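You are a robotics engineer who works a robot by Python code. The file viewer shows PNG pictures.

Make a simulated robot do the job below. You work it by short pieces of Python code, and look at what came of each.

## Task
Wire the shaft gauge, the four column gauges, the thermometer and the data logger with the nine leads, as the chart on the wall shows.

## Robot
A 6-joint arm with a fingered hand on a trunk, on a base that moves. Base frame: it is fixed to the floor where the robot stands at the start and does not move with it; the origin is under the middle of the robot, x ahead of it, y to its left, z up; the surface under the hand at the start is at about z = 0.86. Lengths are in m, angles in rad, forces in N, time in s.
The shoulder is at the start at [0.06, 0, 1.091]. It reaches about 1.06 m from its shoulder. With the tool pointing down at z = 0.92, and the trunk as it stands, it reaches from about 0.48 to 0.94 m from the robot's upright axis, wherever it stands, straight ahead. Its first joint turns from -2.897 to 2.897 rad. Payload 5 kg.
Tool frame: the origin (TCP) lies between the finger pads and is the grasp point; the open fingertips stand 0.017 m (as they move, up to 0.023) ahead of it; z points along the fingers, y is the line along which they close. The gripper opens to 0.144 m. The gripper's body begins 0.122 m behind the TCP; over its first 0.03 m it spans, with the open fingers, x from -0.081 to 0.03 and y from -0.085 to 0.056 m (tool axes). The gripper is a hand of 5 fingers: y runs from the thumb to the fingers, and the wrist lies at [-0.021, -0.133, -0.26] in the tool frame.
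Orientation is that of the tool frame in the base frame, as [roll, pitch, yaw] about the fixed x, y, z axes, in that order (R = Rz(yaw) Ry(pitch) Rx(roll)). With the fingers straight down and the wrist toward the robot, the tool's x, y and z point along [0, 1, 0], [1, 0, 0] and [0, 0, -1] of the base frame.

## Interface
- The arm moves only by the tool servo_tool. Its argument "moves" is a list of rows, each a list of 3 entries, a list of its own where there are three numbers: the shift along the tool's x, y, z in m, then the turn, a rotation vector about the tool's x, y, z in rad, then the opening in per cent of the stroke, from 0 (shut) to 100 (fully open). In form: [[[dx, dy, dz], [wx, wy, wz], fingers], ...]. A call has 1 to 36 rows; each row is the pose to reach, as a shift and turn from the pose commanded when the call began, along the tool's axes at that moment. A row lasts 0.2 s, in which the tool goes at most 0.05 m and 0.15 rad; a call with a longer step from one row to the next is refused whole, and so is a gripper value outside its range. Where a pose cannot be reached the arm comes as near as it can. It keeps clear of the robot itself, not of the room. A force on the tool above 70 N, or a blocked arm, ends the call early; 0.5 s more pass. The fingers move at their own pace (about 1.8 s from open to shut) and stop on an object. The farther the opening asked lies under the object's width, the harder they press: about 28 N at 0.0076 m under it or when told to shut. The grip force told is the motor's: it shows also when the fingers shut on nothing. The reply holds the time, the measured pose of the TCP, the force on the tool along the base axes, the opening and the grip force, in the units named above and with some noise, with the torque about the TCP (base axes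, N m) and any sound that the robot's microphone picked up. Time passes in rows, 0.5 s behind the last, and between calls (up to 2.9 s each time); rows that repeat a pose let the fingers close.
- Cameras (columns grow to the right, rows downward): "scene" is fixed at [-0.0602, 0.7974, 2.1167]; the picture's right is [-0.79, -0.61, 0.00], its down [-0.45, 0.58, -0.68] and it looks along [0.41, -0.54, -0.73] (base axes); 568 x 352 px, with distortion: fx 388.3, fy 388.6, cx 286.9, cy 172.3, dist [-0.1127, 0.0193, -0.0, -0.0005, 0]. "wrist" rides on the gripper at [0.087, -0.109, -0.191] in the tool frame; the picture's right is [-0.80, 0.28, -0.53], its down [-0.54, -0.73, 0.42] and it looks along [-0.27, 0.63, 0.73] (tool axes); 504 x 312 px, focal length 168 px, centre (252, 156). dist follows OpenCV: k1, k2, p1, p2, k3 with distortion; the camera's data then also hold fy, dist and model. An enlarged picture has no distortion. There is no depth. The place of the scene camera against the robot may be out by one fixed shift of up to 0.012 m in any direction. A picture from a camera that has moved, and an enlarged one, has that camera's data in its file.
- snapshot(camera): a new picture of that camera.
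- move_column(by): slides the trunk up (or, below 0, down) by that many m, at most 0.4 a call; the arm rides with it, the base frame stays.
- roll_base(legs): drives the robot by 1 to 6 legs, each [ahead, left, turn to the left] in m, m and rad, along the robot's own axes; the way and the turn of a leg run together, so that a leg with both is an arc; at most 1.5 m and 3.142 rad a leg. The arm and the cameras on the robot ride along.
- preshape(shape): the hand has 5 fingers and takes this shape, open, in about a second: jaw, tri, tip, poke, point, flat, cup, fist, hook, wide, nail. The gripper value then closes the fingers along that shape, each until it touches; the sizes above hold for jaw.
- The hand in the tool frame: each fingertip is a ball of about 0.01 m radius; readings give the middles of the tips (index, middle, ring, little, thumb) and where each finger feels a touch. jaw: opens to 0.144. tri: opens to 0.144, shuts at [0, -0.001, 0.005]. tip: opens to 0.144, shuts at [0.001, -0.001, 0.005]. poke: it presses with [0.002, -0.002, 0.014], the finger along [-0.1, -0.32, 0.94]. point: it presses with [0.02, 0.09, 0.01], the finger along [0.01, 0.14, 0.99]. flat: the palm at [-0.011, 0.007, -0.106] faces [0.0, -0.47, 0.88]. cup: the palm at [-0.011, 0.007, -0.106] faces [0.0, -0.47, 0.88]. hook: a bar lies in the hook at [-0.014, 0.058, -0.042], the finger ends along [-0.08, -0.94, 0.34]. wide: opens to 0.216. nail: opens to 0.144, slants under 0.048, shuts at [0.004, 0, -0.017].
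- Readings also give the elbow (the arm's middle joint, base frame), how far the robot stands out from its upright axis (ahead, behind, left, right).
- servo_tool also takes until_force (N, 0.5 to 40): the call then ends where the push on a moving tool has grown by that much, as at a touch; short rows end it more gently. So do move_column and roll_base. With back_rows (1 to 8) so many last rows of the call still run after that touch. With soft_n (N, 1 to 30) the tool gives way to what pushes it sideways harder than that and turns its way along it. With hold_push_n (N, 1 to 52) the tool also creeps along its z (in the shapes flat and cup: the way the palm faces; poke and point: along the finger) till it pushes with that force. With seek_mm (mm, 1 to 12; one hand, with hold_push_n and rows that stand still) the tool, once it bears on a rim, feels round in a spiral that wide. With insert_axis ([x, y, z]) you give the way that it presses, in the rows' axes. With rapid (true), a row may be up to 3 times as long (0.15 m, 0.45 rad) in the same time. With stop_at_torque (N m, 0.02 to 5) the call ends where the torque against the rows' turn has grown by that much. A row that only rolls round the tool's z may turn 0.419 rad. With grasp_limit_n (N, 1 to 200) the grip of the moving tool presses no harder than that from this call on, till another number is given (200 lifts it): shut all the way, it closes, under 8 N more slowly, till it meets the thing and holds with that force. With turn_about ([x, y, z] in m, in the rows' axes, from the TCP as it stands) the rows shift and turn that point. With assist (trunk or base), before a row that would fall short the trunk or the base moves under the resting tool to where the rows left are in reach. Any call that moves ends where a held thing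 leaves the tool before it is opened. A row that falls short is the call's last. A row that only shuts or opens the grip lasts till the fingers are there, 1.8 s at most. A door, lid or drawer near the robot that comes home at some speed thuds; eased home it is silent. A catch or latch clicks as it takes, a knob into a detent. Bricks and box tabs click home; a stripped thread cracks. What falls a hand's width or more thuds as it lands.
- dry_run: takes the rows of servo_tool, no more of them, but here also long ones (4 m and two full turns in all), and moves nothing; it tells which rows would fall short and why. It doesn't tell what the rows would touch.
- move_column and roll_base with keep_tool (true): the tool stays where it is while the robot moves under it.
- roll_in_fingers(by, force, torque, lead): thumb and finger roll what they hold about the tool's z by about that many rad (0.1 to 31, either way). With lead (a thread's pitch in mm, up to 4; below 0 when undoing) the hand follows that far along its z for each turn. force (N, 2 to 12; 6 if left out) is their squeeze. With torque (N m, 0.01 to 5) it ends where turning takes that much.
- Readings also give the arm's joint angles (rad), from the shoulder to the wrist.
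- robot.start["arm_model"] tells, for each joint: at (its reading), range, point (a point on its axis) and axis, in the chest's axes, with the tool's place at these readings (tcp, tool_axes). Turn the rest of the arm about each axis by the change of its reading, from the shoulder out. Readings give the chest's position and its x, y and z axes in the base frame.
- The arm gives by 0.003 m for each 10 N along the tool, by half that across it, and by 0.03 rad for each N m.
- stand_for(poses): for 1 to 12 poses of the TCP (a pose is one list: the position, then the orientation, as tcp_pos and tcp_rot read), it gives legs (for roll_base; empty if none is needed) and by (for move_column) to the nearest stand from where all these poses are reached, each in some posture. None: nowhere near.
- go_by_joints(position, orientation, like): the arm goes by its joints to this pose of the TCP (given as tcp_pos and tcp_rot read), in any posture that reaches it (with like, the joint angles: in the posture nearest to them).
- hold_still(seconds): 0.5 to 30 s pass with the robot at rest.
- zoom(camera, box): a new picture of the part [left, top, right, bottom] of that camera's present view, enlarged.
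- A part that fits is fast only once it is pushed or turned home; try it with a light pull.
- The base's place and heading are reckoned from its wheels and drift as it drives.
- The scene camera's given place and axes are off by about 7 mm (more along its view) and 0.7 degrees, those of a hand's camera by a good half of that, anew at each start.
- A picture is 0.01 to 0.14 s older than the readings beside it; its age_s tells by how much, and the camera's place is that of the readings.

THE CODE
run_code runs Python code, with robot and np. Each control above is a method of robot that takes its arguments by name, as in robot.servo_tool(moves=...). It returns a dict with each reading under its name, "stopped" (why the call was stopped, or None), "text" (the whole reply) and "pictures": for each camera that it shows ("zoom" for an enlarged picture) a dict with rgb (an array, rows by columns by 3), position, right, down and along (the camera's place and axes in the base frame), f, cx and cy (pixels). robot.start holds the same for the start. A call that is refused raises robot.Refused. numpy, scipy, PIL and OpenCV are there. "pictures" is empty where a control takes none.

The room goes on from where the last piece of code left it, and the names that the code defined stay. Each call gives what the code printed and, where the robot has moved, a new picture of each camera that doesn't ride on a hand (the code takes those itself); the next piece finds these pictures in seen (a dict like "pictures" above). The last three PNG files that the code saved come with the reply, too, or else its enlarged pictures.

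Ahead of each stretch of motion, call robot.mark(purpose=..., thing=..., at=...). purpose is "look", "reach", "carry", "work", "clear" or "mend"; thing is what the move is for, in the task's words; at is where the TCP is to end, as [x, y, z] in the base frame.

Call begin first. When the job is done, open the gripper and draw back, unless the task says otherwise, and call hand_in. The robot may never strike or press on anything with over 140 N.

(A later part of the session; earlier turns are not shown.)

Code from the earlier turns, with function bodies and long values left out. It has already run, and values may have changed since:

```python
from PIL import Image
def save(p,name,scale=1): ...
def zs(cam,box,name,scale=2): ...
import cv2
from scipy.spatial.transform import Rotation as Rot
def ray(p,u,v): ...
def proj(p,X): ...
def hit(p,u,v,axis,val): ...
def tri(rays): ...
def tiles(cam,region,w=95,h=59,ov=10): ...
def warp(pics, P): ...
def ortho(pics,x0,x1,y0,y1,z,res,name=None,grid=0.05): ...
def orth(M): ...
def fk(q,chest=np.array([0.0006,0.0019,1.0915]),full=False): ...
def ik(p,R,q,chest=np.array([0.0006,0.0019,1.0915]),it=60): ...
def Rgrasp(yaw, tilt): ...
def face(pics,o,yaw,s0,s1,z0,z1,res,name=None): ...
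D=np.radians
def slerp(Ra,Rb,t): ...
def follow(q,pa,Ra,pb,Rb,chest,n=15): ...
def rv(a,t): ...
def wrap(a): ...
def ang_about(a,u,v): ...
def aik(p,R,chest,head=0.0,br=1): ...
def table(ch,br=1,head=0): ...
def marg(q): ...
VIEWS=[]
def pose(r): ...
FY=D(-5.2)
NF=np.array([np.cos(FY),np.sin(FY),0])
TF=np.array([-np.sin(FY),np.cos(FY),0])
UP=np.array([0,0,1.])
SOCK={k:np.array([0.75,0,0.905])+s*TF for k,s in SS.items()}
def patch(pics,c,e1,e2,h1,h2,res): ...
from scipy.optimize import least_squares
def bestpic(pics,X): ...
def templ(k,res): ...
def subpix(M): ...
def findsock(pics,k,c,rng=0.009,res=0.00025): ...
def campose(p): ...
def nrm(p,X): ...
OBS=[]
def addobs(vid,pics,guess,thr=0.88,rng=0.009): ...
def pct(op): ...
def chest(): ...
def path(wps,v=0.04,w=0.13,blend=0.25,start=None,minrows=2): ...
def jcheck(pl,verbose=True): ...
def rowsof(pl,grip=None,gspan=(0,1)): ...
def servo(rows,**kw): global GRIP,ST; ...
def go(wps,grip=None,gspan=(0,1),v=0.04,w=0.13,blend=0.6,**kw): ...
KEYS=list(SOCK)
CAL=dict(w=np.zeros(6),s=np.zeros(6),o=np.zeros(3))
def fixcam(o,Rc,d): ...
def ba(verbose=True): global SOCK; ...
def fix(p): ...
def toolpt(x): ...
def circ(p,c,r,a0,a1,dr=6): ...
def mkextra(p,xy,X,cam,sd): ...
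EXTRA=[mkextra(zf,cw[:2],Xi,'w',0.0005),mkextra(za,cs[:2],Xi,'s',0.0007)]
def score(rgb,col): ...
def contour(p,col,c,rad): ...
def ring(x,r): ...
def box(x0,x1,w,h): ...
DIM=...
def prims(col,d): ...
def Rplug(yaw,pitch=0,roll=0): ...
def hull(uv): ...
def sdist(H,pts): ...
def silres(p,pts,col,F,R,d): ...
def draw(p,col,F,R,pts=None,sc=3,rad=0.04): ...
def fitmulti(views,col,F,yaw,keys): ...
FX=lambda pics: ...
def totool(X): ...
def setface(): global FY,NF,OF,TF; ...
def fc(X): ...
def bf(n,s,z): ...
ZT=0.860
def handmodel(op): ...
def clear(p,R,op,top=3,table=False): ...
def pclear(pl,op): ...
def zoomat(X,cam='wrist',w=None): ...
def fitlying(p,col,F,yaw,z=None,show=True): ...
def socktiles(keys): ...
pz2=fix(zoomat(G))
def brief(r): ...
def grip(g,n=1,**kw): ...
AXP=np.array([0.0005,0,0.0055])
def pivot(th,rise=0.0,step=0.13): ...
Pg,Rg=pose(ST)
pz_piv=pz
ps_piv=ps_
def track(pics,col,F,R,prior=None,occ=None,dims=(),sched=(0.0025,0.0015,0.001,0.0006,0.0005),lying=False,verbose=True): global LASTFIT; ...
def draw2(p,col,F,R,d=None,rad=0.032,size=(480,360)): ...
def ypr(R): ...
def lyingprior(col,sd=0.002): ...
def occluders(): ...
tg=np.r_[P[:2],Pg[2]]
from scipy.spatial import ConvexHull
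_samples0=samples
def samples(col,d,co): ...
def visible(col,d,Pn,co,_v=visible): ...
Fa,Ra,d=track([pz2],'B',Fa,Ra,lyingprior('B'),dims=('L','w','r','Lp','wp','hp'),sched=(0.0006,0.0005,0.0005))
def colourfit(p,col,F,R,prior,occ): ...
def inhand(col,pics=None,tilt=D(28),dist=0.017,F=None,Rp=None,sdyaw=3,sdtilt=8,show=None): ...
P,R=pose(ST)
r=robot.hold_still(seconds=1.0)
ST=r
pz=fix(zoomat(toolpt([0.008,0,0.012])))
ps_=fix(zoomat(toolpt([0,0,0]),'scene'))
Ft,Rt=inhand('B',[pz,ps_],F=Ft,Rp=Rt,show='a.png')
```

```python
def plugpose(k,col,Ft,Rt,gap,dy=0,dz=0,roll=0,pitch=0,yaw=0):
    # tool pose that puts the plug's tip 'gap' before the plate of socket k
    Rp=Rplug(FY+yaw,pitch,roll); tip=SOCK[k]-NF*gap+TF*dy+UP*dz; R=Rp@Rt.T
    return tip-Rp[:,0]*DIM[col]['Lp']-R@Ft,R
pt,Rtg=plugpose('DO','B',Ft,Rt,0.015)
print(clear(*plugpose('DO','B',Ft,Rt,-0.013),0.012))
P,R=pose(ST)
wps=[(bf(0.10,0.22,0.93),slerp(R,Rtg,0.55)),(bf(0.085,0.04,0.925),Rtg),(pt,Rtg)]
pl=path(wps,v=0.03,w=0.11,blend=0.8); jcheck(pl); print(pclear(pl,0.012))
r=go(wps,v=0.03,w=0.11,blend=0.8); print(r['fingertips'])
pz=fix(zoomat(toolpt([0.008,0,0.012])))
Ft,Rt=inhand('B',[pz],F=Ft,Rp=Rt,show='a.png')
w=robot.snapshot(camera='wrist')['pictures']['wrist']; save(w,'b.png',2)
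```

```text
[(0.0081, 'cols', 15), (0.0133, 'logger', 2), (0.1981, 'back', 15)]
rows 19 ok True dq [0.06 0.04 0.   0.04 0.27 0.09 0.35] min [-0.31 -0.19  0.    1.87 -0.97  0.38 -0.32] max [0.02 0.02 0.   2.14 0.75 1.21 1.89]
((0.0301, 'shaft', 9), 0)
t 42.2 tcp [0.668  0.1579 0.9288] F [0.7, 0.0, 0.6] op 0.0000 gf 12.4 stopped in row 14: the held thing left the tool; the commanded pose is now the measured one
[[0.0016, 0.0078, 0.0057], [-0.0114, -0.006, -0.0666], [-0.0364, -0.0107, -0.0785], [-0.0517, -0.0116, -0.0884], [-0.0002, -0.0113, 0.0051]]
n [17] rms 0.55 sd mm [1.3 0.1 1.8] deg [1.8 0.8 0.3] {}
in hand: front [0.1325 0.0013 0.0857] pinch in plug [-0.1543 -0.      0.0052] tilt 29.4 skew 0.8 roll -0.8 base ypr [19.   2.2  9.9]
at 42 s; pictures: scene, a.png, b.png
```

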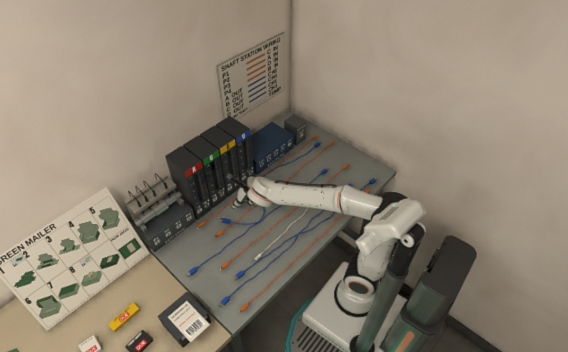

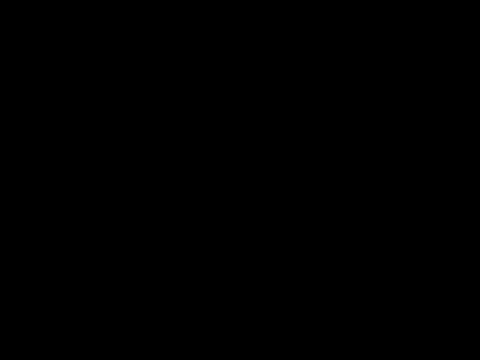

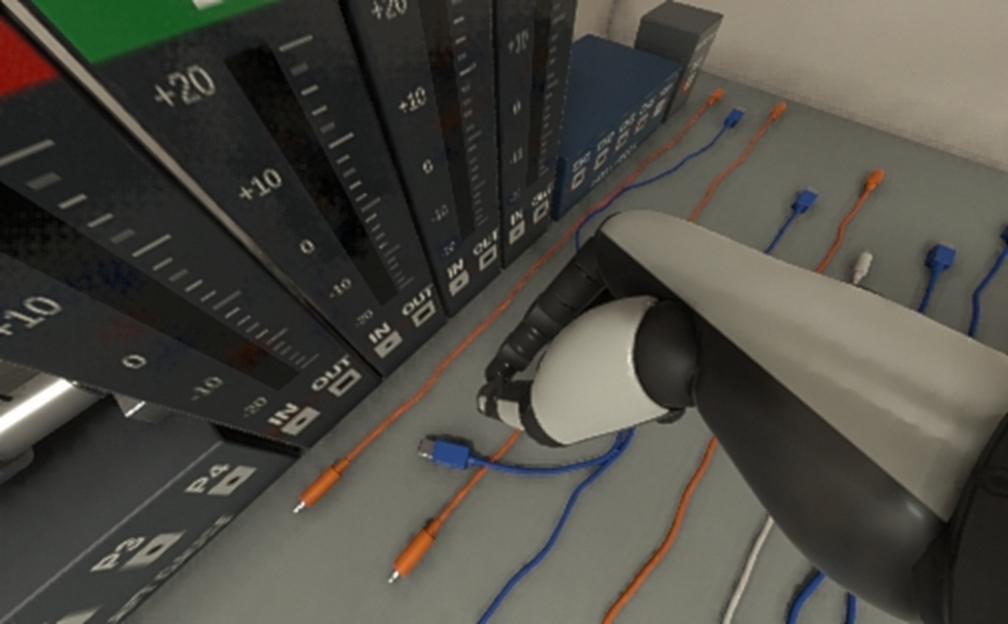

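```python
def scenetop(name='a.png',x0=0.3,x1=0.85,res=0.0009):
    S=tiles('scene',[120,110,400,330]); ortho(FX(S),x0,x1,-0.52,0.55,0.865,res,name); return S
S2=scenetop()
save(zoomat(np.array([0.66,0.17,0.87]),'scene'),'b.png',1.6)
```

```text
at 42 s; pictures: a.png, b.png
```

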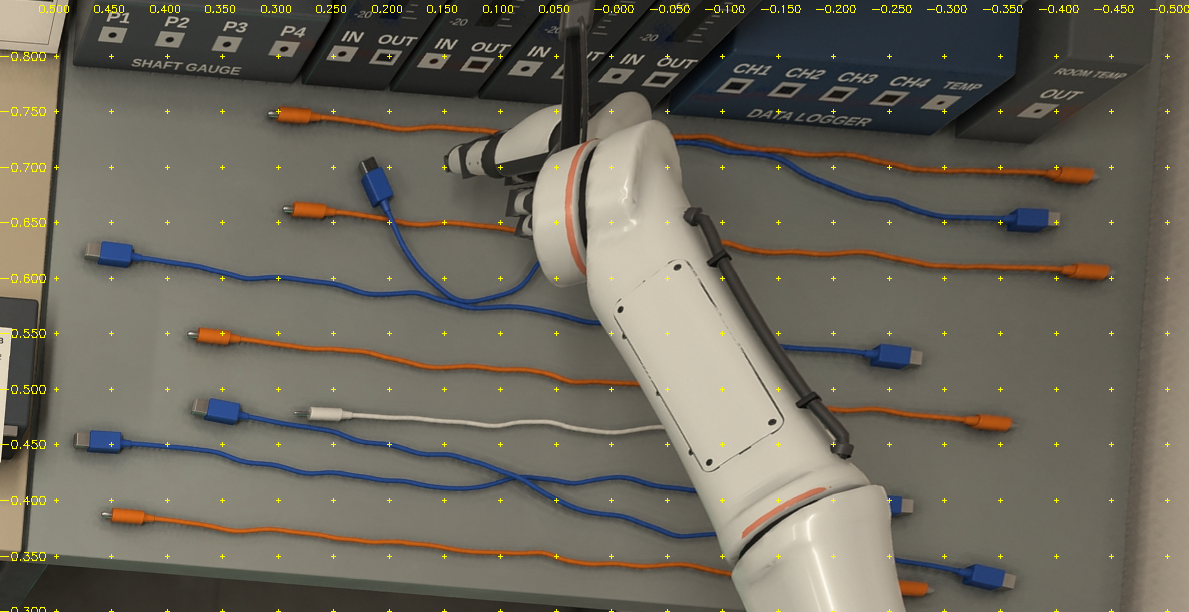

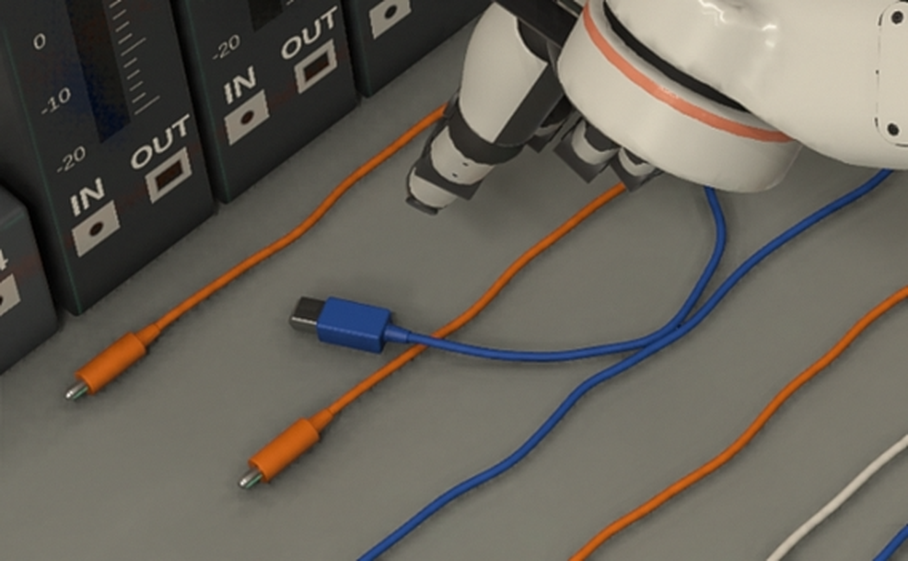

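```python
pz=fix(zoomat(np.array([0.69,0.213,0.866])))
F,yaw=fitlying(pz,'B',np.array([0.70,0.218]),D(25),z=0.866)
robot.mark(purpose='mend',thing='first blue lead, dropped left plug: grip anew with the nails',at=list(F-Rplug(yaw)[:,0]*0.017))
r=robot.preshape(shape='nail'); ST=r; GRIP=100.0; brief(r); print(r['fingertips'])
STROKE=r['opening']
R=Rgrasp(yaw,D(28)); G=F-Rplug(yaw)[:,0]*0.017
ph=G+[0,0,0.04]-R@np.array([0.004,0,-0.012]); print(ph,clear(ph,R,0.03))
r=go([(ph+[-0.01,0,0.01],R)],grip=pct(0.028),gspan=(0,0.3),v=0.012); print(r['fingertips'])
zk=fix(zs('wrist',[215,130,335,235],'b.png')); zs_=fix(zoomat(toolpt([0,0,-0.02]),'scene',70)); save(zs_,'a.png',2)
```

```text
lying [0.6943 0.2163 0.866 ] yaw 23.2 nsz [0.0747 0.2109 0.866 ] med 0.00010
t 43.1 tcp [0.6679 0.1581 0.9287] F [-0.2, 0.6, -0.5] op 0.1356 gf 0.0
[[-0.0009, 0.0759, 0.0057], [-0.0127, -0.0063, -0.0682], [-0.0346, -0.0102, -0.0789], [-0.0517, -0.0116, -0.0884], [0.0, -0.0783, 0.0048]]
[0.6806 0.2105 0.8935] [(0.0616, 'cols', 9), (0.1037, 'shaft', 15), (0.1349, 'shafttop', 15)]
t 45.1 tcp [0.671  0.2102 0.9051] F [-0.6, 0.5, 0.0] op 0.0428 gf 0.1
[[0.0024, 0.0265, -0.017], [-0.0127, -0.0063, -0.0682], [-0.0346, -0.0102, -0.0789], [-0.0517, -0.0116, -0.0884], [0.0024, -0.0317, -0.0161]]
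at 45 s; pictures: scene, b.png, a.png
```

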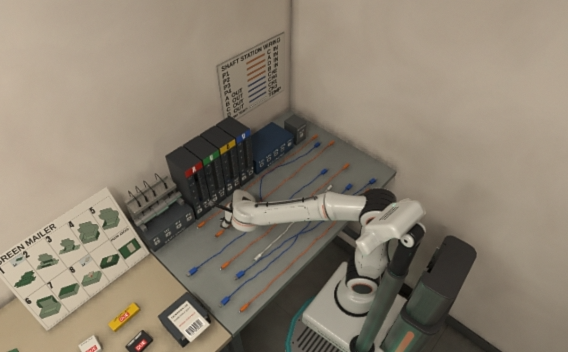

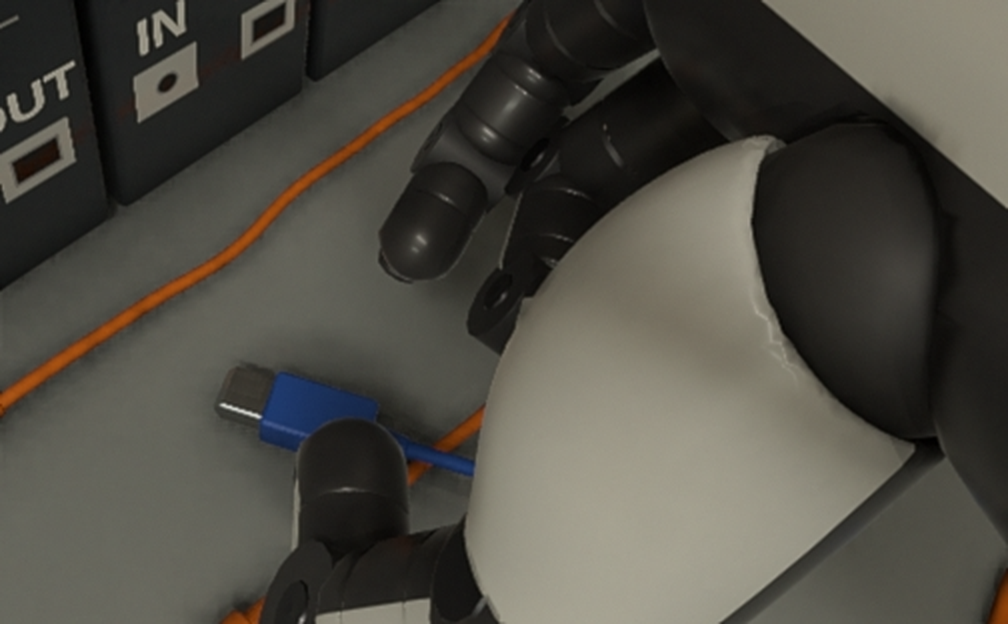

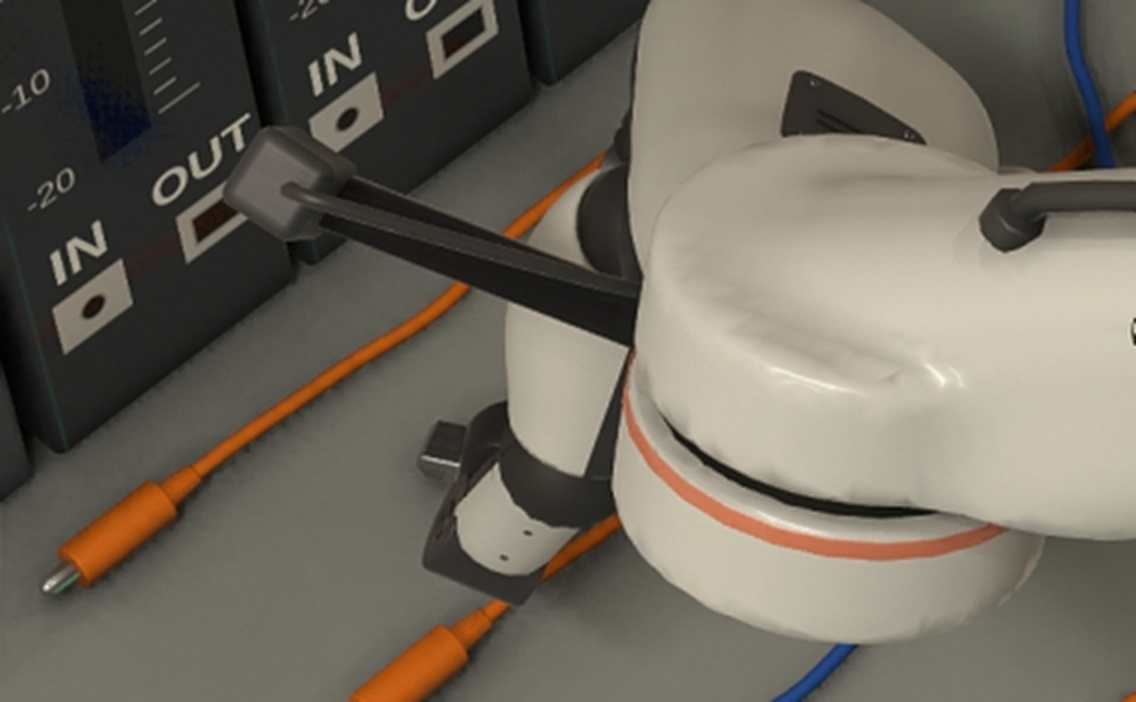

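```python
for nm,a,b in (('thumbIP',(292,603),(440,533)),):
    X,e=tri([ray(zk,a[0]/2,a[1]/2),ray(zs_,b[0]/2,b[1]/2)]); print(nm,totool(X),np.round(e,4))
P,R=pose(ST)
def onx(p,u,v,x):
    o,d=ray(p,u,v); o=totool(o); d=R.T@d; return o+d*(x-o[0])/d[0]
print('thumb tip',onx(zk,351/2,472/2,0.0024),'index tip',onx(zk,417/2,243/2,0.0024),'idx DIP',onx(zk,425/2,145/2,0.013),'idx nail',onx(zk,385/2,270/2,0.007),'mid DIP',onx(zk,497/2,292/2,-0.003),'mid PIP',onx(zk,538/2,155/2,-0.004),'thumb IP',onx(zk,292/2,603/2,0.017))
keep=ST; ST=dict(keep); ST.update(tcp_pos=list(Pg),tcp_rot=list(Rot.from_matrix(Rg).as_euler('xyz')),opening=0.0099,fingertips=[[0.0011,0.0136,0.0052],[0,0,0],[0,0,0],[0,0,0],[0.0009,-0.0172,0.0045]])
inhand('B',[pz_piv]); inhand('B',[pz_piv,ps_piv],show='a.png'); ST=keep
```

```text
thumbIP [ 0.0104 -0.0595 -0.0212] [0.0013 0.0013]
thumb tip [ 0.0024 -0.0286 -0.0135] index tip [ 0.0024  0.032  -0.0103] idx DIP [ 0.013   0.0512 -0.0198] idx nail [ 0.007   0.0219 -0.0078] mid DIP [-0.003   0.0079 -0.0419] mid PIP [-0.004   0.0466 -0.0434] thumb IP [ 0.017  -0.0634 -0.0373]
n [73] rms 0.37 sd mm [0.3 0.1 0.5] deg [1.7 0.7 0.4] {}
in hand: front [ 0.0148 -0.0006  0.0184] pinch in plug [-0.0185  0.0003  0.0055] tilt 27.9 skew -0.4 roll -1.6 base ypr [87.3  9.8 -1.8]
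n [74, 62] rms 0.36 sd mm [0.2 0.1 0.3] deg [1.7 0.6 0.3] {}
in hand: front [ 0.0147 -0.0006  0.0185] pinch in plug [-0.0185  0.0004  0.0056] tilt 28.3 skew -0.5 roll -2.1 base ypr [87.4  9.4 -2.3]
at 45 s; pictures: a.png
```

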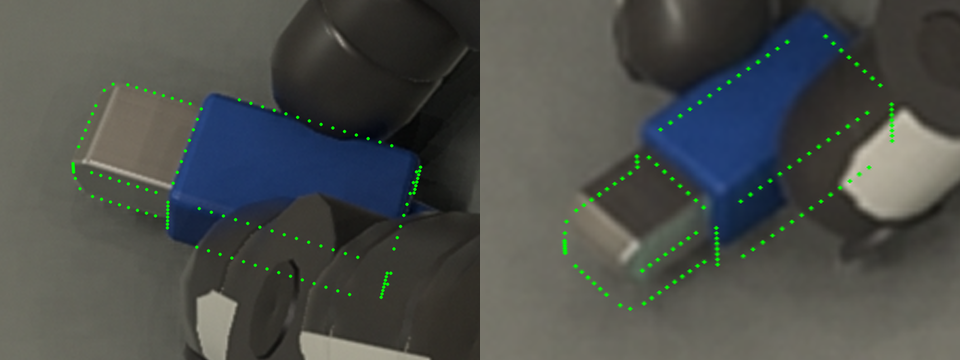

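```python
c0=robot.snapshot(camera='wrist')['pictures']['wrist']; p0=pose(ST)
r=robot.preshape(shape='tip'); ST=r; GRIP=100.0; STROKE=0.1398; brief(r)
c1=robot.snapshot(camera='wrist')['pictures']['wrist']; p1=pose(ST)
print(c0['position'],c1['position'],c0['along'],c1['along'],p0[0],p1[0])
pz=fix(zoomat(F-Rplug(yaw)[:,0]*0.02)); 
Fa,Ra,_=track([pz],'B',F,Rplug(yaw),lambda F,R:np.r_[(F[2]-0.866)/0.0005,R[2,0]/0.03,R[2,1]/0.03],sched=(0.001,0.0006,0.0005)); print(Fa,ypr(Ra))
def top(pics,c,h=0.05,res=0.0002,z=0.864,name='a.png',grid=0.01): return ortho(pics,c[0]-h*0.8,c[0]+h*0.8,c[1]-h,c[1]+h,z,res,name,grid)
top([fix(zoomat(F-Rplug(yaw)[:,0]*0.025,w=110))],F-Rplug(yaw)[:,0]*0.025,res=0.00014,z=0.862);
```

```text
t 46.2 tcp [0.6713 0.2109 0.9043] F [0.6, -0.2, -0.3] op 0.1328 gf 0.1
[0.6165 0.303  1.1145] [0.6175 0.3043 1.1134] [ 0.3439 -0.5346 -0.7719] [ 0.3439 -0.5345 -0.772 ] [0.671  0.2102 0.9051] [0.6713 0.2109 0.9043]
n [123] rms 0.44 sd mm [0.1 0.1 0.4] deg [0.7 0.6 0.3] {}
[0.6943 0.217  0.8656] [23.9  0.7 -0.3]
at 47 s; pictures: scene, a.png
```

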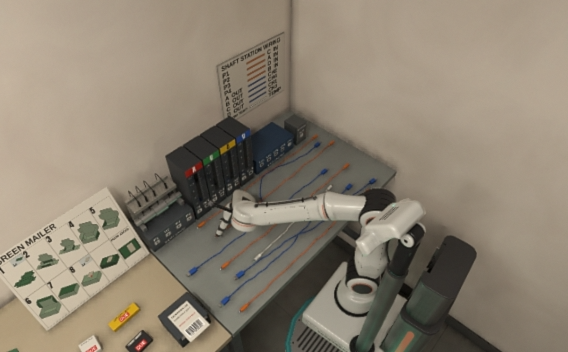

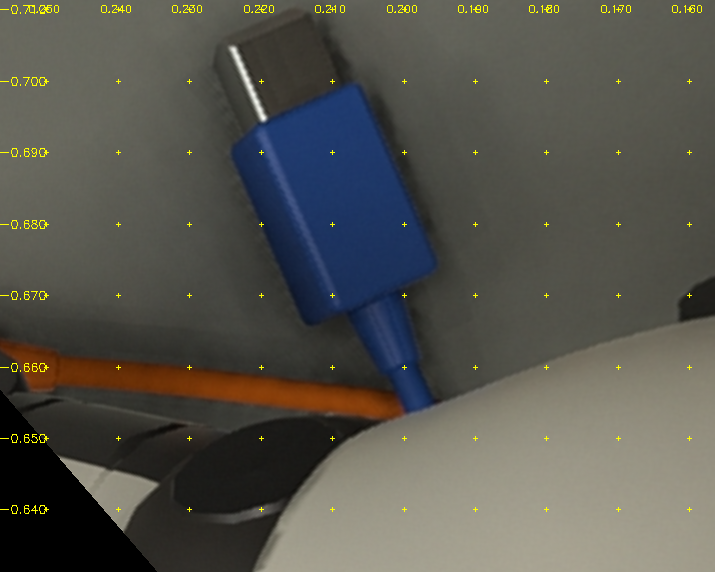

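```python
CT=[]
def addct(P,R,p): o,Rc=campose(p); CT.append((R.T@(o-P),R.T@Rc))
for (P_,R_),pics in VIEWS: addct(P_,R_,pics[0])
addct(*p0,c0); addct(*p1,c1)
def rawpose(r): return np.array(r['tcp_pos']),Rot.from_euler('xyz',r['tcp_rot']).as_matrix()
def ct(): return np.mean([c[0] for c in CT],0),orth(np.mean([c[1] for c in CT],0))
def pose(r):
    if 'fused' not in r:
        P,R=rawpose(r); p=robot.snapshot(camera='wrist')['pictures']['wrist']; addct(P,R,p); t,Rc=ct(); o,Ro=campose(p)
        R2=Ro@Rc.T; r['fused']=((P+o-R2@t)/2,R2)
    return r['fused'][0].copy(),r['fused'][1].copy()
def fix(p):
    o,Rc=campose(p); cam='s' if np.linalg.norm(o-[-0.0602,0.7974,2.1167])<0.01 else 'w'
    if cam=='w':
        P,R=pose(ST); o2=P+R@ct()[0]
        if np.linalg.norm(o2-o)<0.003: o=o2
    o,Rc=fixcam(o,Rc,CAL[cam]); q=dict(p); q.update(position=o,right=Rc[:,0],down=Rc[:,1],along=Rc[:,2]); return q
print(ct()[0],np.std([c[0] for c in CT],0))
F,yaw=Fa,D(ypr(Ra)[0])
MID=np.array([0.0005,-0.001,0.005])
R=Rgrasp(yaw,D(7)); G=F-Rplug(yaw)[:,0]*0.0145
pg=np.r_[G[:2],ZT+0.0125]-R@MID; print(pg,clear(pg,R,0.028))
robot.mark(purpose='mend',thing='first blue lead, dropped left plug: grip anew',at=list(pg))
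r=go([(pg+[0,0,0.02],R)],grip=pct(0.028),gspan=(0,0.3),v=0.006,w=0.05)
r=go([(pg+[0,0,0.005],R),(pg+[0,0,-0.003],R)],v=0.004,until_force=2.5,blend=0.2); print(pose(ST)[0],r['fingertips'])
r=grip(0,3,grasp_limit_n=4,hold_push_n=3); print(r['fingertips'],pose(ST)[0])
Ft,Rt=inhand('B',tilt=D(7),dist=0.0145,show='a.png')
```

```text
[ 0.0852 -0.1081 -0.1912] [0.0008 0.0008 0.0007]
[0.6804 0.2098 0.8774] [(0.0497, 'cols', 9), (0.1051, 'shaft', 26), (0.1066, 'shafttop', 64)]
t 49.5 tcp [0.6803 0.2092 0.8974] F [0.1, -0.2, 0.7] op 0.0299 gf 0.0
t 51.6 tcp [0.6807 0.2099 0.8768] F [0.3, -0.1, 0.7] op 0.0281 gf 0.0 stopped in row 8: the force on the tool changed by as much as was asked; the commanded pose now lies on the row's line, as far along as the tool got
[0.6807 0.2099 0.8768] [[0.0008, 0.0227, 0.0047], [-0.0128, -0.0055, -0.0666], [-0.0352, -0.0101, -0.0786], [-0.0514, -0.0123, -0.088], [-0.0002, -0.0249, 0.0037]]
t 53.4 tcp [0.6819 0.2096 0.8775] F [0.2, -0.3, 3.9] op 0.0112 gf 4.1 mean force: [-0.26, 0.28, 3.32] touch: [[0.0028, 0.0102, 0.0068], -, -, -, [-0.0022, -0.0102, 0.0078]]
[[0.0008, 0.0171, 0.006], [-0.012, -0.0051, -0.0787], [-0.0351, -0.0092, -0.0885], [-0.0521, -0.0094, -0.0966], [0.0004, -0.016, 0.0037]] [0.6819 0.2096 0.8775]
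n [67] rms 0.33 sd mm [0.1 0.5 0.8] deg [3.1 1.2 0.7] {}
in hand: front [0.0127 0.0021 0.0124] pinch in plug [-0.013   0.0005  0.0057] tilt 8.2 skew 2.3 roll 3.1 base ypr [21.5 -1.2  3.1]
at 53 s; pictures: scene, a.png
```

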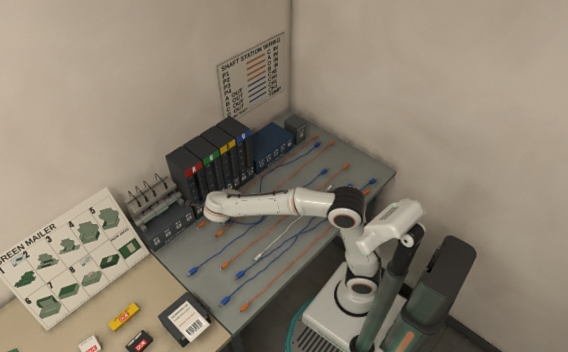

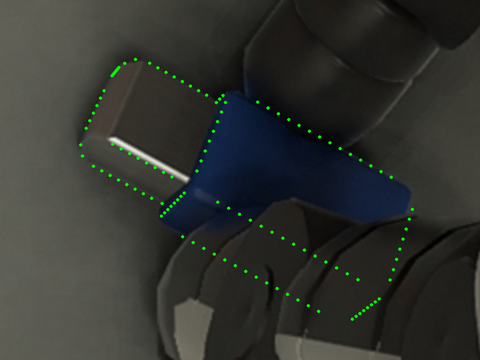

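```python
P,R=pose(ST); R2=Rgrasp(FY+D(4),D(7)); nO=fc(np.array([0.6555,0.205,0.86]))[0]; print(nO)
pin=bf(nO-0.0125,0.192,0); tg=np.r_[(pin-R2@MID)[:2],P[2]+0.006]
r=go([(P+[0,0,0.007],R),(tg,R2)],v=0.006,w=0.11,blend=0.5); print(r['fingertips'])
Ft,Rt=inhand('B',F=Ft,Rp=Rt,show='b.png')
c=toolpt(MID); top([fix(zoomat(c,w=130))],c,h=0.07,res=0.0002,z=0.862);
```

```text
0.11244407845383426
t 55.1 tcp [0.6672 0.1991 0.8832] F [-0.3, 0.4, -0.6] op 0.0109 gf 4.0 touch: [[0.0018, 0.0094, 0.0058], -, -, -, [-0.0008, -0.007, 0.0057]]
[[0.0008, 0.0171, 0.006], [-0.012, -0.0051, -0.0787], [-0.0363, -0.0073, -0.0882], [-0.0523, -0.009, -0.0967], [0.0004, -0.016, 0.0037]]
n [33] rms 0.65 sd mm [0.3 0.6 1. ] deg [4.6 1.2 0.6] {}
in hand: front [0.0078 0.0027 0.0074] pinch in plug [-0.0068  0.0007  0.0038] tilt -8.8 skew 2.3 roll -6.6 base ypr [-3.1 16.1 -6.1]
at 55 s; pictures: scene, b.png, a.png
```

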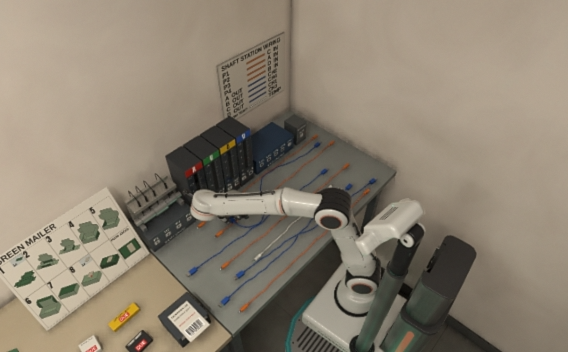

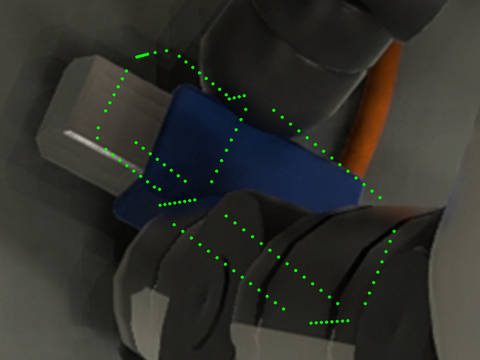

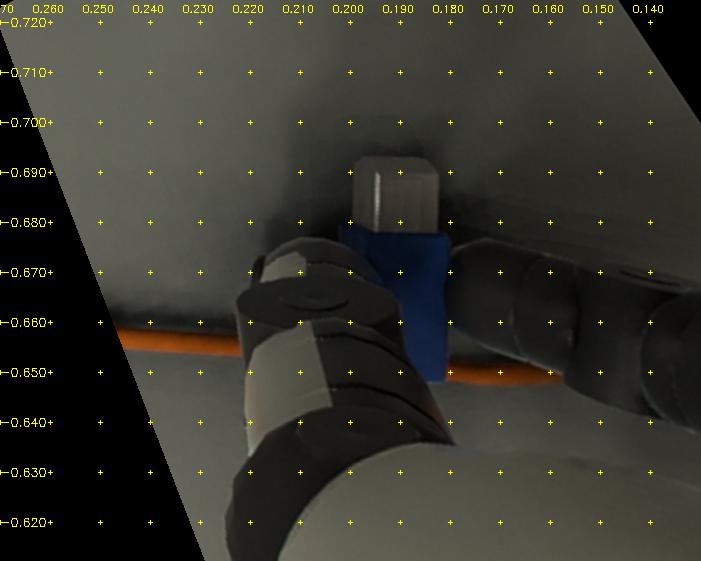

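```python
def score(rgb,col):
    f=cv2.GaussianBlur(np.asarray(rgb).astype(np.float32),(0,0),0.5); R,G,B=f[...,0],f[...,1],f[...,2]
    if col=='O': return (R-G*0.6-B*0.5)/(R+G+B+25)*3, 0.55
    if col=='B': return (B-R*0.8-G*0.3)/(R+G+B+12)*3, 0.27
    if col=='W': m=f.mean(2); return m/np.percentile(m,40), 1.3
Ft,Rt=inhand('B',tilt=D(7),dist=0.013)
P,R=pose(ST)
r=go([(P-NF*0.003,R),(np.r_[(P-NF*0.003)[:2],0.8768],R)],v=0.002,blend=0.2,grasp_limit_n=2,until_force=7); print(r['fingertips'],pose(ST)[0])
Ft,Rt=inhand('B',tilt=D(12),dist=0.013,show='b.png')
c=toolpt(MID); top([fix(zoomat(c,w=130))],c,h=0.05,res=0.0002,z=0.862);
```

```text
n [55] rms 0.46 sd mm [0.2 0.5 0.9] deg [2.7 1.5 0.9] {}
in hand: front [0.0132 0.0015 0.0117] pinch in plug [-0.0133  0.0005  0.0053] tilt 6.6 skew 0.6 roll 6.4 base ypr [-1.4  0.7  6.2]
t 56.6 tcp [0.6628 0.1993 0.8776] F [-0.4, -0.3, 4.0] op 0.0099 gf 2.3 touch: [[0.002, 0.0098, 0.0072], -, -, -, [-0.0023, -0.0091, 0.0078]]
[[0.0008, 0.0171, 0.006], [-0.0119, -0.0051, -0.0747], [-0.0342, -0.0085, -0.0838], [-0.0514, -0.0103, -0.0933], [0.0008, -0.0159, 0.0053]] [0.6628 0.1993 0.8776]
n [55] rms 0.44 sd mm [0.2 0.5 0.9] deg [3.1 1.7 1. ] {}
in hand: front [0.0133 0.0026 0.0121] pinch in plug [-0.0133  0.0005  0.0047] tilt 7.6 skew 4.6 roll 4.8 base ypr [-5.2 -0.4  4.7]
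at 57 s; pictures: scene, b.png, a.png
```

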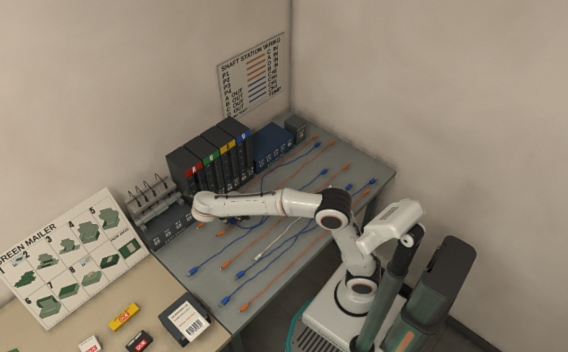

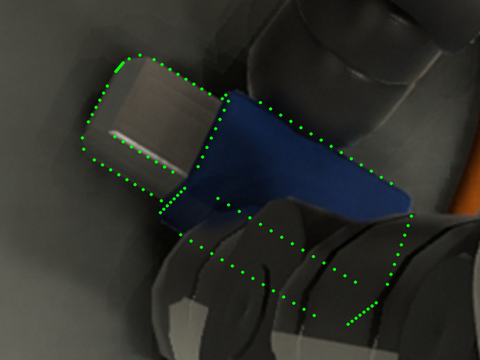

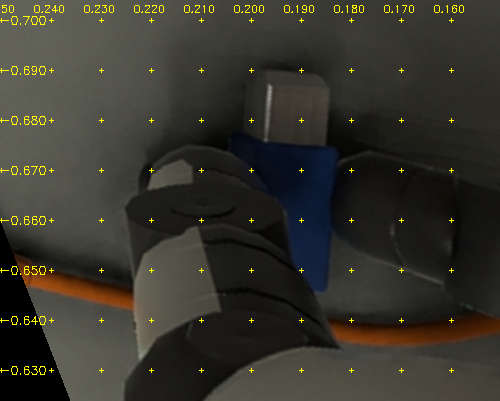

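```python
def pivot(t1,rise=0.0,step=0.13):
    P,R=pose(ST); t0=np.arcsin(R[2,0]); th=t1-t0; c=P+R@AXP; n=int(np.ceil(abs(th)/step))+1; pl=[]
    wt=np.ones(n); wt[0]=wt[-1]=0.55; ts=np.cumsum(wt)/wt.sum()*th; dep=lambda t:0.0125*np.cos(t)+0.0083*np.sin(t)
    for t in ts:
        Rn=R@rv(np.array([0,1.,0]),t); pl.append((c+[0,0,dep(t0+t)-dep(t0)+rise]-Rn@AXP,Rn,0))
    return pl
robot.mark(purpose='carry',thing='first blue lead, left plug to B OUT',at=list(SOCK['BO']-0.02*NF+[0,0,0.01]))
pl=pivot(D(40),0.0003); jcheck(pl); print(pclear(pl,0.012),clear(*pl[-1][:2],0.012,table=True))
r=servo(rowsof(pl),grasp_limit_n=6); print(r['fingertips'],pose(ST)[0])
Ft,Rt=inhand('B',tilt=D(32),dist=0.013,show='b.png')
```

```text
rows 6 ok True dq [0.03 0.06 0.   0.1  0.08 0.11 0.18] min [-0.59  0.05  0.    1.62 -1.42  1.37  1.66] max [-0.45  0.28  0.    2.09 -1.19  1.79  2.55]
((0.0532, 'cols', 64), 0) [(0.0037, 'table', 15), (0.0916, 'cols', 0), (0.1207, 'shaft', 15)]
t 58.3 tcp [0.661  0.1998 0.8789] F [-0.1, 0.8, 2.9] op 0.0092 gf 5.7 touch: [[0.0003, 0.0101, 0.0057], -, -, -, [-0.0014, -0.0079, 0.0069]]
[[0.0008, 0.0171, 0.006], [-0.0119, -0.0044, -0.0832], [-0.0351, -0.0067, -0.0917], [-0.0521, -0.0082, -0.099], [0.0006, -0.0148, 0.0052]] [0.661  0.1998 0.8789]
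n [64] rms 0.46 sd mm [0.2 0.3 0.5] deg [2.2 0.7 0.4] {}
in hand: front [0.0084 0.0041 0.0184] pinch in plug [-0.0136  0.0013  0.0066] tilt 33.2 skew 2.6 roll -2.1 base ypr [-3.3  6.8 -1.7]
at 58 s; pictures: scene, b.png
```

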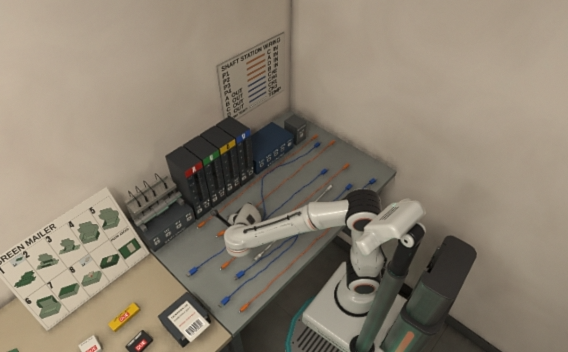

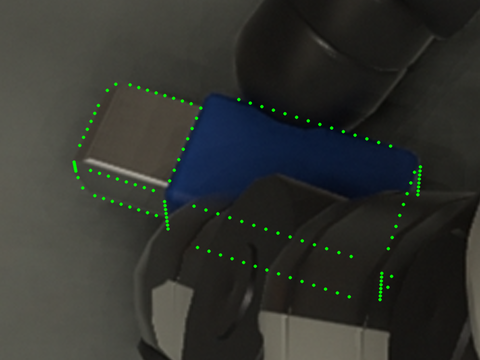

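```python
P,R=pose(ST)
pt,Rtg=plugpose('BO','B',Ft,Rt,0.02,pitch=-D(3)); print(clear(pt,Rtg,0.012))
wps=[(P+[0,0,0.015],R),(pt-NF*0.02+TF*0.012,Rtg),(pt,Rtg)]
r=go(wps,v=0.012,w=0.06,blend=0.8,grasp_limit_n=7); print(r['fingertips'])
pz=fix(zoomat(toolpt([0.012,0,0.02])))
Ft,Rt=inhand('B',[pz],tilt=D(28),dist=0.0135,show='a.png'); save(pz,'b.png',2)
```

```text
[(0.0351, 'cols', 0), (0.1087, 'shaft', 19), (0.1127, 'shafttop', 64)]
t 60.9 tcp [0.714  0.1503 0.9175] F [-0.7, -0.4, 0.2] op 0.0116 gf 7.0 touch: [[0.001, 0.0088, 0.0062], -, -, -, [-0.0006, -0.0075, 0.0052]]
[[0.0014, 0.0158, 0.0056], [-0.0117, -0.0034, -0.0838], [-0.036, -0.0056, -0.0922], [-0.0536, -0.0085, -0.101], [0.0001, -0.0155, 0.0042]]
n [56] rms 0.44 sd mm [0.1 0.3 0.7] deg [2.2 1.  0.5] {}
in hand: front [0.0096 0.0025 0.0171] pinch in plug [-0.0135  0.0008  0.0069] tilt 27.3 skew -1.1 roll -7.7 base ypr [-1.   3.1 -5.7]
at 61 s; pictures: scene, a.png, b.png
```

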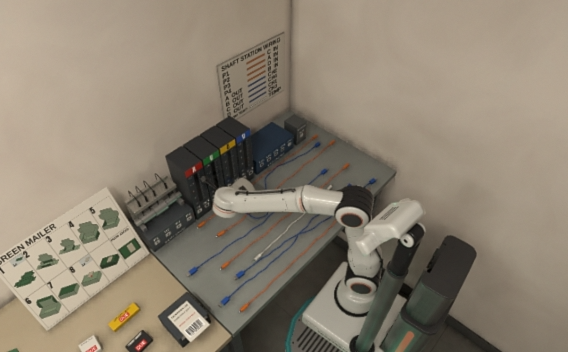

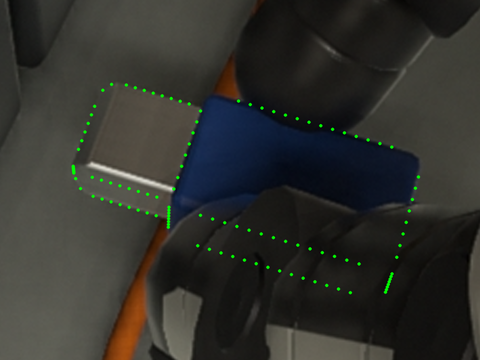

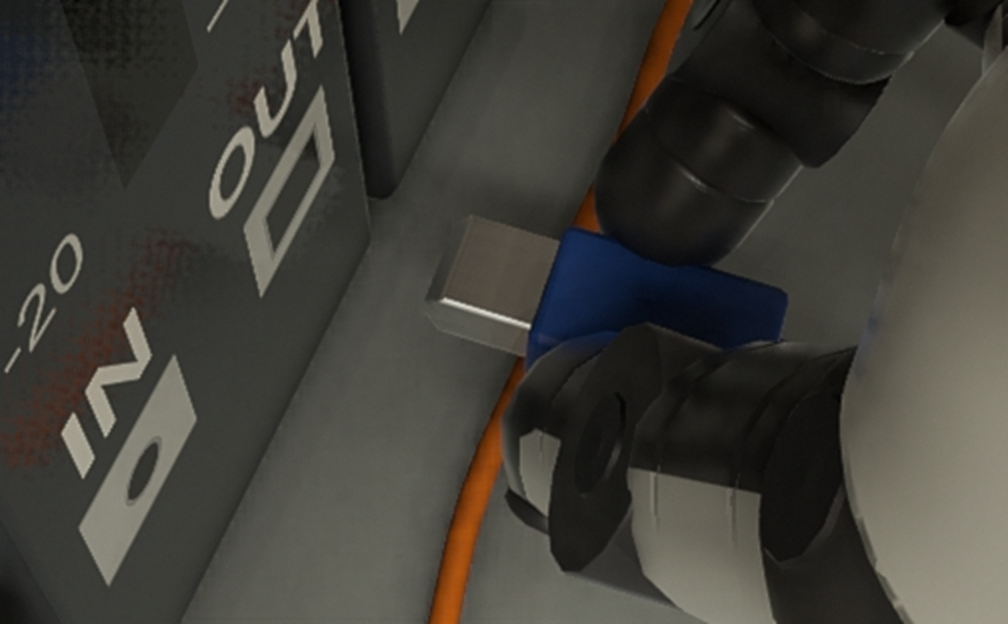

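```python
def ba(verbose=True):
    global SOCK,VOFF
    vids=sorted({o[0] for o in OBS if o[0]!='s'})
    VI=np.array([vids.index(o[0]) if o[0]!='s' else -1 for o in OBS]); KI=np.array([KEYS.index(o[1]) for o in OBS])
    O=np.array([o[2] for o in OBS]); RC=np.array([o[3] for o in OBS]); XY=np.array([o[4] for o in OBS]); isw0=np.array([o[0]=='w0' for o in OBS])
    def unpack(x): return x[:6],x[6:12],x[12:15],x[15:15+3*len(KEYS)].reshape(-1,3),x[15+3*len(KEYS):].reshape(-1,6)
    def f(x,raw=False):
        w,s,od,X,V=unpack(x); d=np.where((VI<0)[:,None],s,w+V[VI])
        o=O+np.einsum('nij,nj->ni',RC,d[:,:3]); Rc=RC@Rot.from_rotvec(d[:,3:]).as_matrix(); Rz=rv(UP,od[2])
        o[isw0]=o[isw0]@Rz.T+np.r_[od[:2],0]; Rc[isw0]=Rz@Rc[isw0]
        e=np.einsum('nji,nj->ni',Rc,X[KI]-o); r=list(((e[:,:2]/e[:,2:]-XY)*e[:,2:]/0.0002).ravel())
        if raw: return np.array(r)
        r+=list(w[:3]/0.003)+list(w[3:]/0.006)+list(s[:3]/0.012)+list(s[3:]/0.012)+list(od/[0.003,0.003,0.004])
        r+=list((V/np.array([0.0008]*3+[0.0004]*3)).ravel())
        r+=list((X[:,2]-X[:,2].mean())/0.0001)
        A=np.c_[X[:,1],np.ones(len(X))]; r+=list((X[:,0]-A@np.linalg.lstsq(A,X[:,0],rcond=None)[0])/0.0005)
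        for g in EXTRA: r+=list(g(w,s,X))
        return np.array(r)
    x0=np.r_[CAL['w'],CAL['s'],CAL['o'],np.ravel([SOCK[k] for k in KEYS]),np.zeros(6*len(vids))]
    sol=least_squares(f,x0,x_scale=0.001,loss='soft_l1',f_scale=2); w,s,od,X,V=unpack(sol.x); CAL.update(w=w,s=s,o=od); SOCK={k:X[i] for i,k in enumerate(KEYS)}; VOFF=dict(zip(vids,V)); setface()
    if verbose:
        C=np.sqrt(np.diag(np.linalg.inv(sol.jac.T@sol.jac))); print('rms mm %.3f'%(0.2*np.sqrt(np.mean(f(sol.x,True)**2))),'w',w,C[:3],'V',np.abs(V).max(0),'sd sock',C[27:30],'yaw %.2f'%np.degrees(FY),SOCK['BO'],SOCK['P1'],SOCK['TH'])
zi=zoomat(toolpt(ST['fingertips'][0])); u,v=proj(fix(zi),toolpt(ST['fingertips'][0]))
raw=socktiles(['P1','P2','P3','P4','AI','AO','BI','BO','CI','CO'])
g={k:SOCK[k] for k in ['P1','P2','P3','P4','AI','AO','BI','BO','CI','CO']}
def addview(vid,keys,thr=0.85):
    n=[]
    for k in keys:
        p=zoomat(SOCK[k]); q=fix(p); f=findsock([q],k,SOCK[k],0.008)
        if f and f[1]>thr: OBS.append((vid,k,*campose(p),nrm(q,f[0]))); n.append('%s:%.2f%s'%(k,f[1],((fc(f[0])-fc(SOCK[k]))[1:]*1000).round(1)))
    print(vid,*n)
addview('w5',list(g)); ba()
```

```text
w5 AI:0.93[-1.9  4.8] AO:0.91[-0.9  4.7] BI:0.94[0.1 4.9] BO:0.91[1.  4.8] CI:0.93[1.8 4.8] CO:0.90[2.6 4.7]
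rms mm 0.035 w [-0.0035  0.0018  0.002   0.0064  0.005   0.0015] [0.0007 0.0008 0.0015] V [0.0004 0.0017 0.0009 0.0002 0.0001 0.0001] sd sock [0.001  0.0007 0.0016] yaw -4.74 [0.7643 0.1427 0.9059] [0.7907 0.4607 0.9059] [ 0.7239 -0.3459  0.9059]
at 61 s; pictures: 371_zoom.png, 373_zoom.png, 375_zoom.png
```

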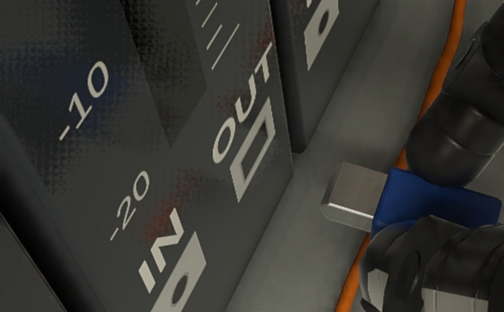

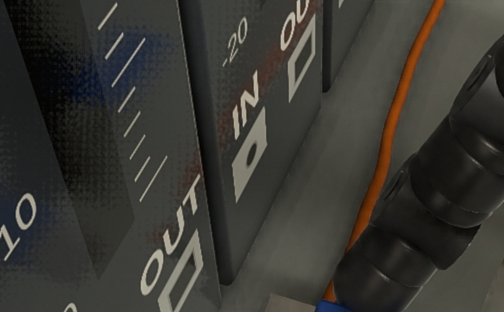

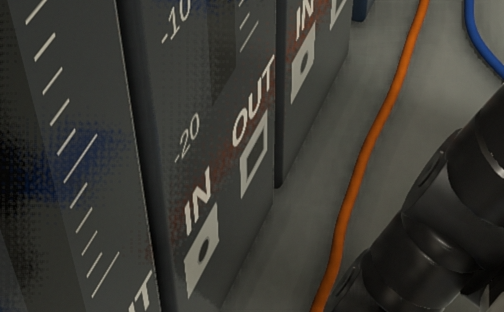

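```python
EXTRA.append(lambda w,s,X:[(X[:,2].mean()-0.9053)/0.001]); ba()
def tiny(): Image.new('RGB',(8,8)).save('t.png')
def seesock(k,pics=None):
    q=fix(zoomat(SOCK[k])); f=findsock([q],k,SOCK[k],0.008)
    if not f or f[1]<0.75: print('socket not seen',f and f[1]); return None
    o=q['position']; d=f[0]-o; X=o+d*(SOCK[k][2]-o[2])/d[2]; print('socket %s seen %.2f'%(k,f[1]),'off (n,s)',((fc(X)-fc(SOCK[k]))[:2]*1000).round(1)); return X
def tipnow(col,Ft,Rt): P,R=pose(ST); return P+R@(Ft+Rt[:,0]*DIM[col]['Lp']),R@Rt
def plugpose(X,col,Ft,Rt,gap,dy=0,dz=0,roll=0,pitch=0,yaw=0):
    if isinstance(X,str): X=SOCK[X]
    Rp=Rplug(FY+yaw,pitch,roll); tip=X-NF*gap+TF*dy+UP*dz; R=Rp@Rt.T
    return tip-Rp[:,0]*DIM[col]['Lp']-R@Ft,R
Ft,Rt=inhand('B',F=Ft,Rp=Rt); X=seesock('BO'); tip,Rp=tipnow('B',Ft,Rt); print('tip-sock',(fc(tip)-fc(X))*1000,ypr(Rp))
pt,Rtg=plugpose(X,'B',Ft,Rt,0.005,roll=D(-1.5)); print(clear(*plugpose(X,'B',Ft,Rt,-0.013),0.012))
r=go([(pt,Rtg)],v=0.008,w=0.05)
Ft,Rt=inhand('B',F=Ft,Rp=Rt); X=seesock('BO'); tip,Rp=tipnow('B',Ft,Rt); print('tip-sock',(fc(tip)-fc(X if X is not None else SOCK['BO']))*1000,ypr(Rp))
pz=fix(zoomat(toolpt([0.018,0,0.022]))); P,R=pose(ST); Image.fromarray(draw2(pz,'B',P+R@Ft,R@Rt,rad=0.04,size=(900,675))).save('a.png')
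```

```text
rms mm 0.035 w [-0.0035  0.0019  0.0023  0.0063  0.005   0.0016] [0.0007 0.0008 0.0011] V [0.0004 0.0016 0.001  0.0002 0.0001 0.0001] sd sock [0.0007 0.0006 0.0009] yaw -4.75 [0.7645 0.1425 0.9055] [0.791  0.4606 0.9055] [ 0.724  -0.3462  0.9055]
n [48] rms 0.74 sd mm [0.2 0.5 1. ] deg [2.1 1.2 0.5] {}
in hand: front [0.01   0.0043 0.0147] pinch in plug [-0.0128  0.001   0.0055] tilt 24.6 skew 4.6 roll -14.5 base ypr [ -6.9   5.6 -12. ]
socket BO seen 0.93 off (n,s) [-0.4 -1.2]
tip-sock [22.0803  1.0561  5.541 ] [ -6.9   5.6 -12. ]
[(0.0004, 'cols', 0), (0.1058, 'shaft', 19), (0.1092, 'shafttop', 64)]
t 62.6 tcp [0.73   0.1442 0.9143] F [-0.1, 0.2, -0.8] op 0.0117 gf 7.0 touch: [[0.0007, 0.0085, 0.0061], -, -, -, [-0.0003, -0.0072, 0.0054]]
n [33] rms 0.61 sd mm [0.1 0.5 1. ] deg [4.7 1.3 0.9] {}
in hand: front [0.0102 0.0022 0.0145] pinch in plug [-0.0128  0.0009  0.0043] tilt 26.8 skew 2.0 roll 0.4 base ypr [-1.8 -1.7 13.4]
socket BO seen 0.76 off (n,s) [ 0.5 -1. ]
tip-sock [ 5.5266  1.5445 -0.5117] [-1.8 -1.7 13.4]
at 63 s; pictures: scene, a.png
```

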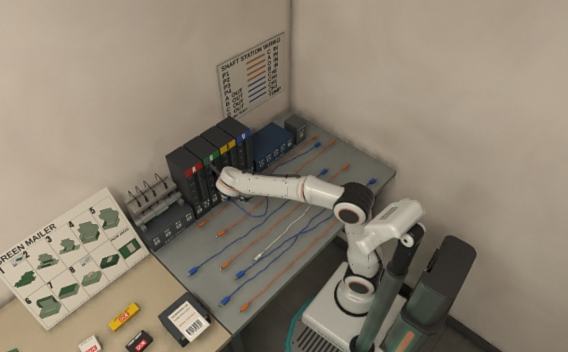

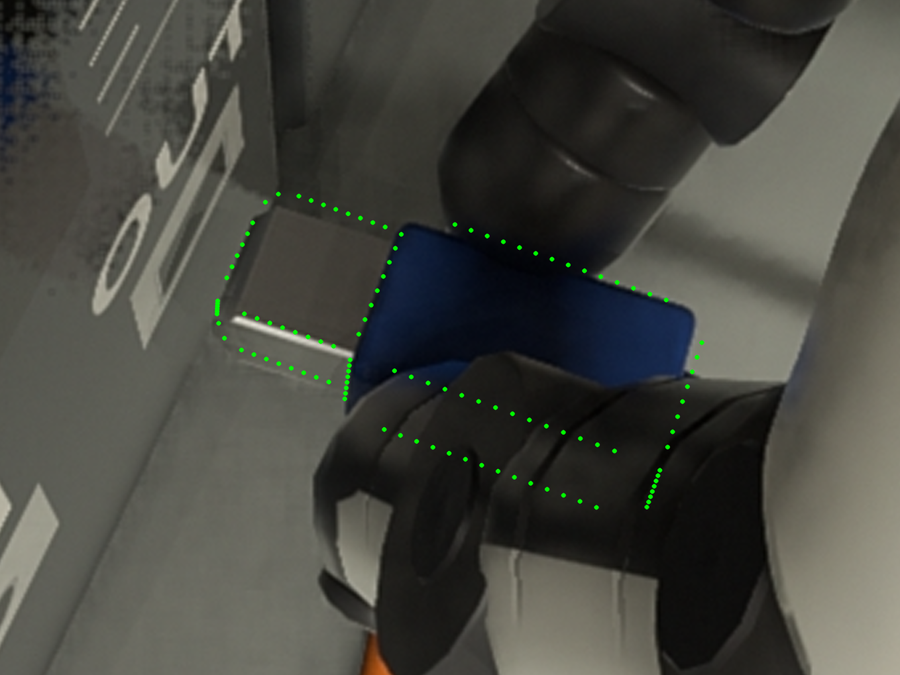

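```python
import re
def touches(r=None):
    r=r or ST; t=r.get('touch')
    if not t: return None
    try:
        return np.array(t[0],float),np.array(t[4],float)
    except Exception as e: return None
print(ST.get('touch'))
def zoomavg(X,n=4,cam='wrist',w=None):
    ps=[zoomat(X,cam,w) for _ in range(n)]; q=fix(ps[0]); q['rgb']=np.mean([np.asarray(p['rgb'],np.float32) for p in ps],0); print('noise',np.std(ps[0]['rgb'].astype(float)-ps[-1]['rgb'])); return q
pz=zoomavg(toolpt([0.014,0,0.02]))
def bright(p,g=0.6):
    q=dict(p); a=np.asarray(p['rgb'],np.float32); q['rgb']=np.clip(255*(a/160)**g,0,255); return q
P,R=pose(ST); u,v=proj(pz,P+R@Ft); print(u,v,pz['f'])
a=bright(pz)['rgb'].astype(np.uint8); l,t=int(u-90),int(v-75); print(l,t)
Image.fromarray(a[t:t+150,l:l+200]).resize((1200,900),Image.BICUBIC).save('a.png')
```

```text
[[0.0007, 0.0085, 0.0061], None, None, None, [-0.0003, -0.0072, 0.0054]]
noise 1.0830088486242853
279.9105005276176 152.57309832545727 1006.9
189 77
at 63 s; pictures: a.png
```

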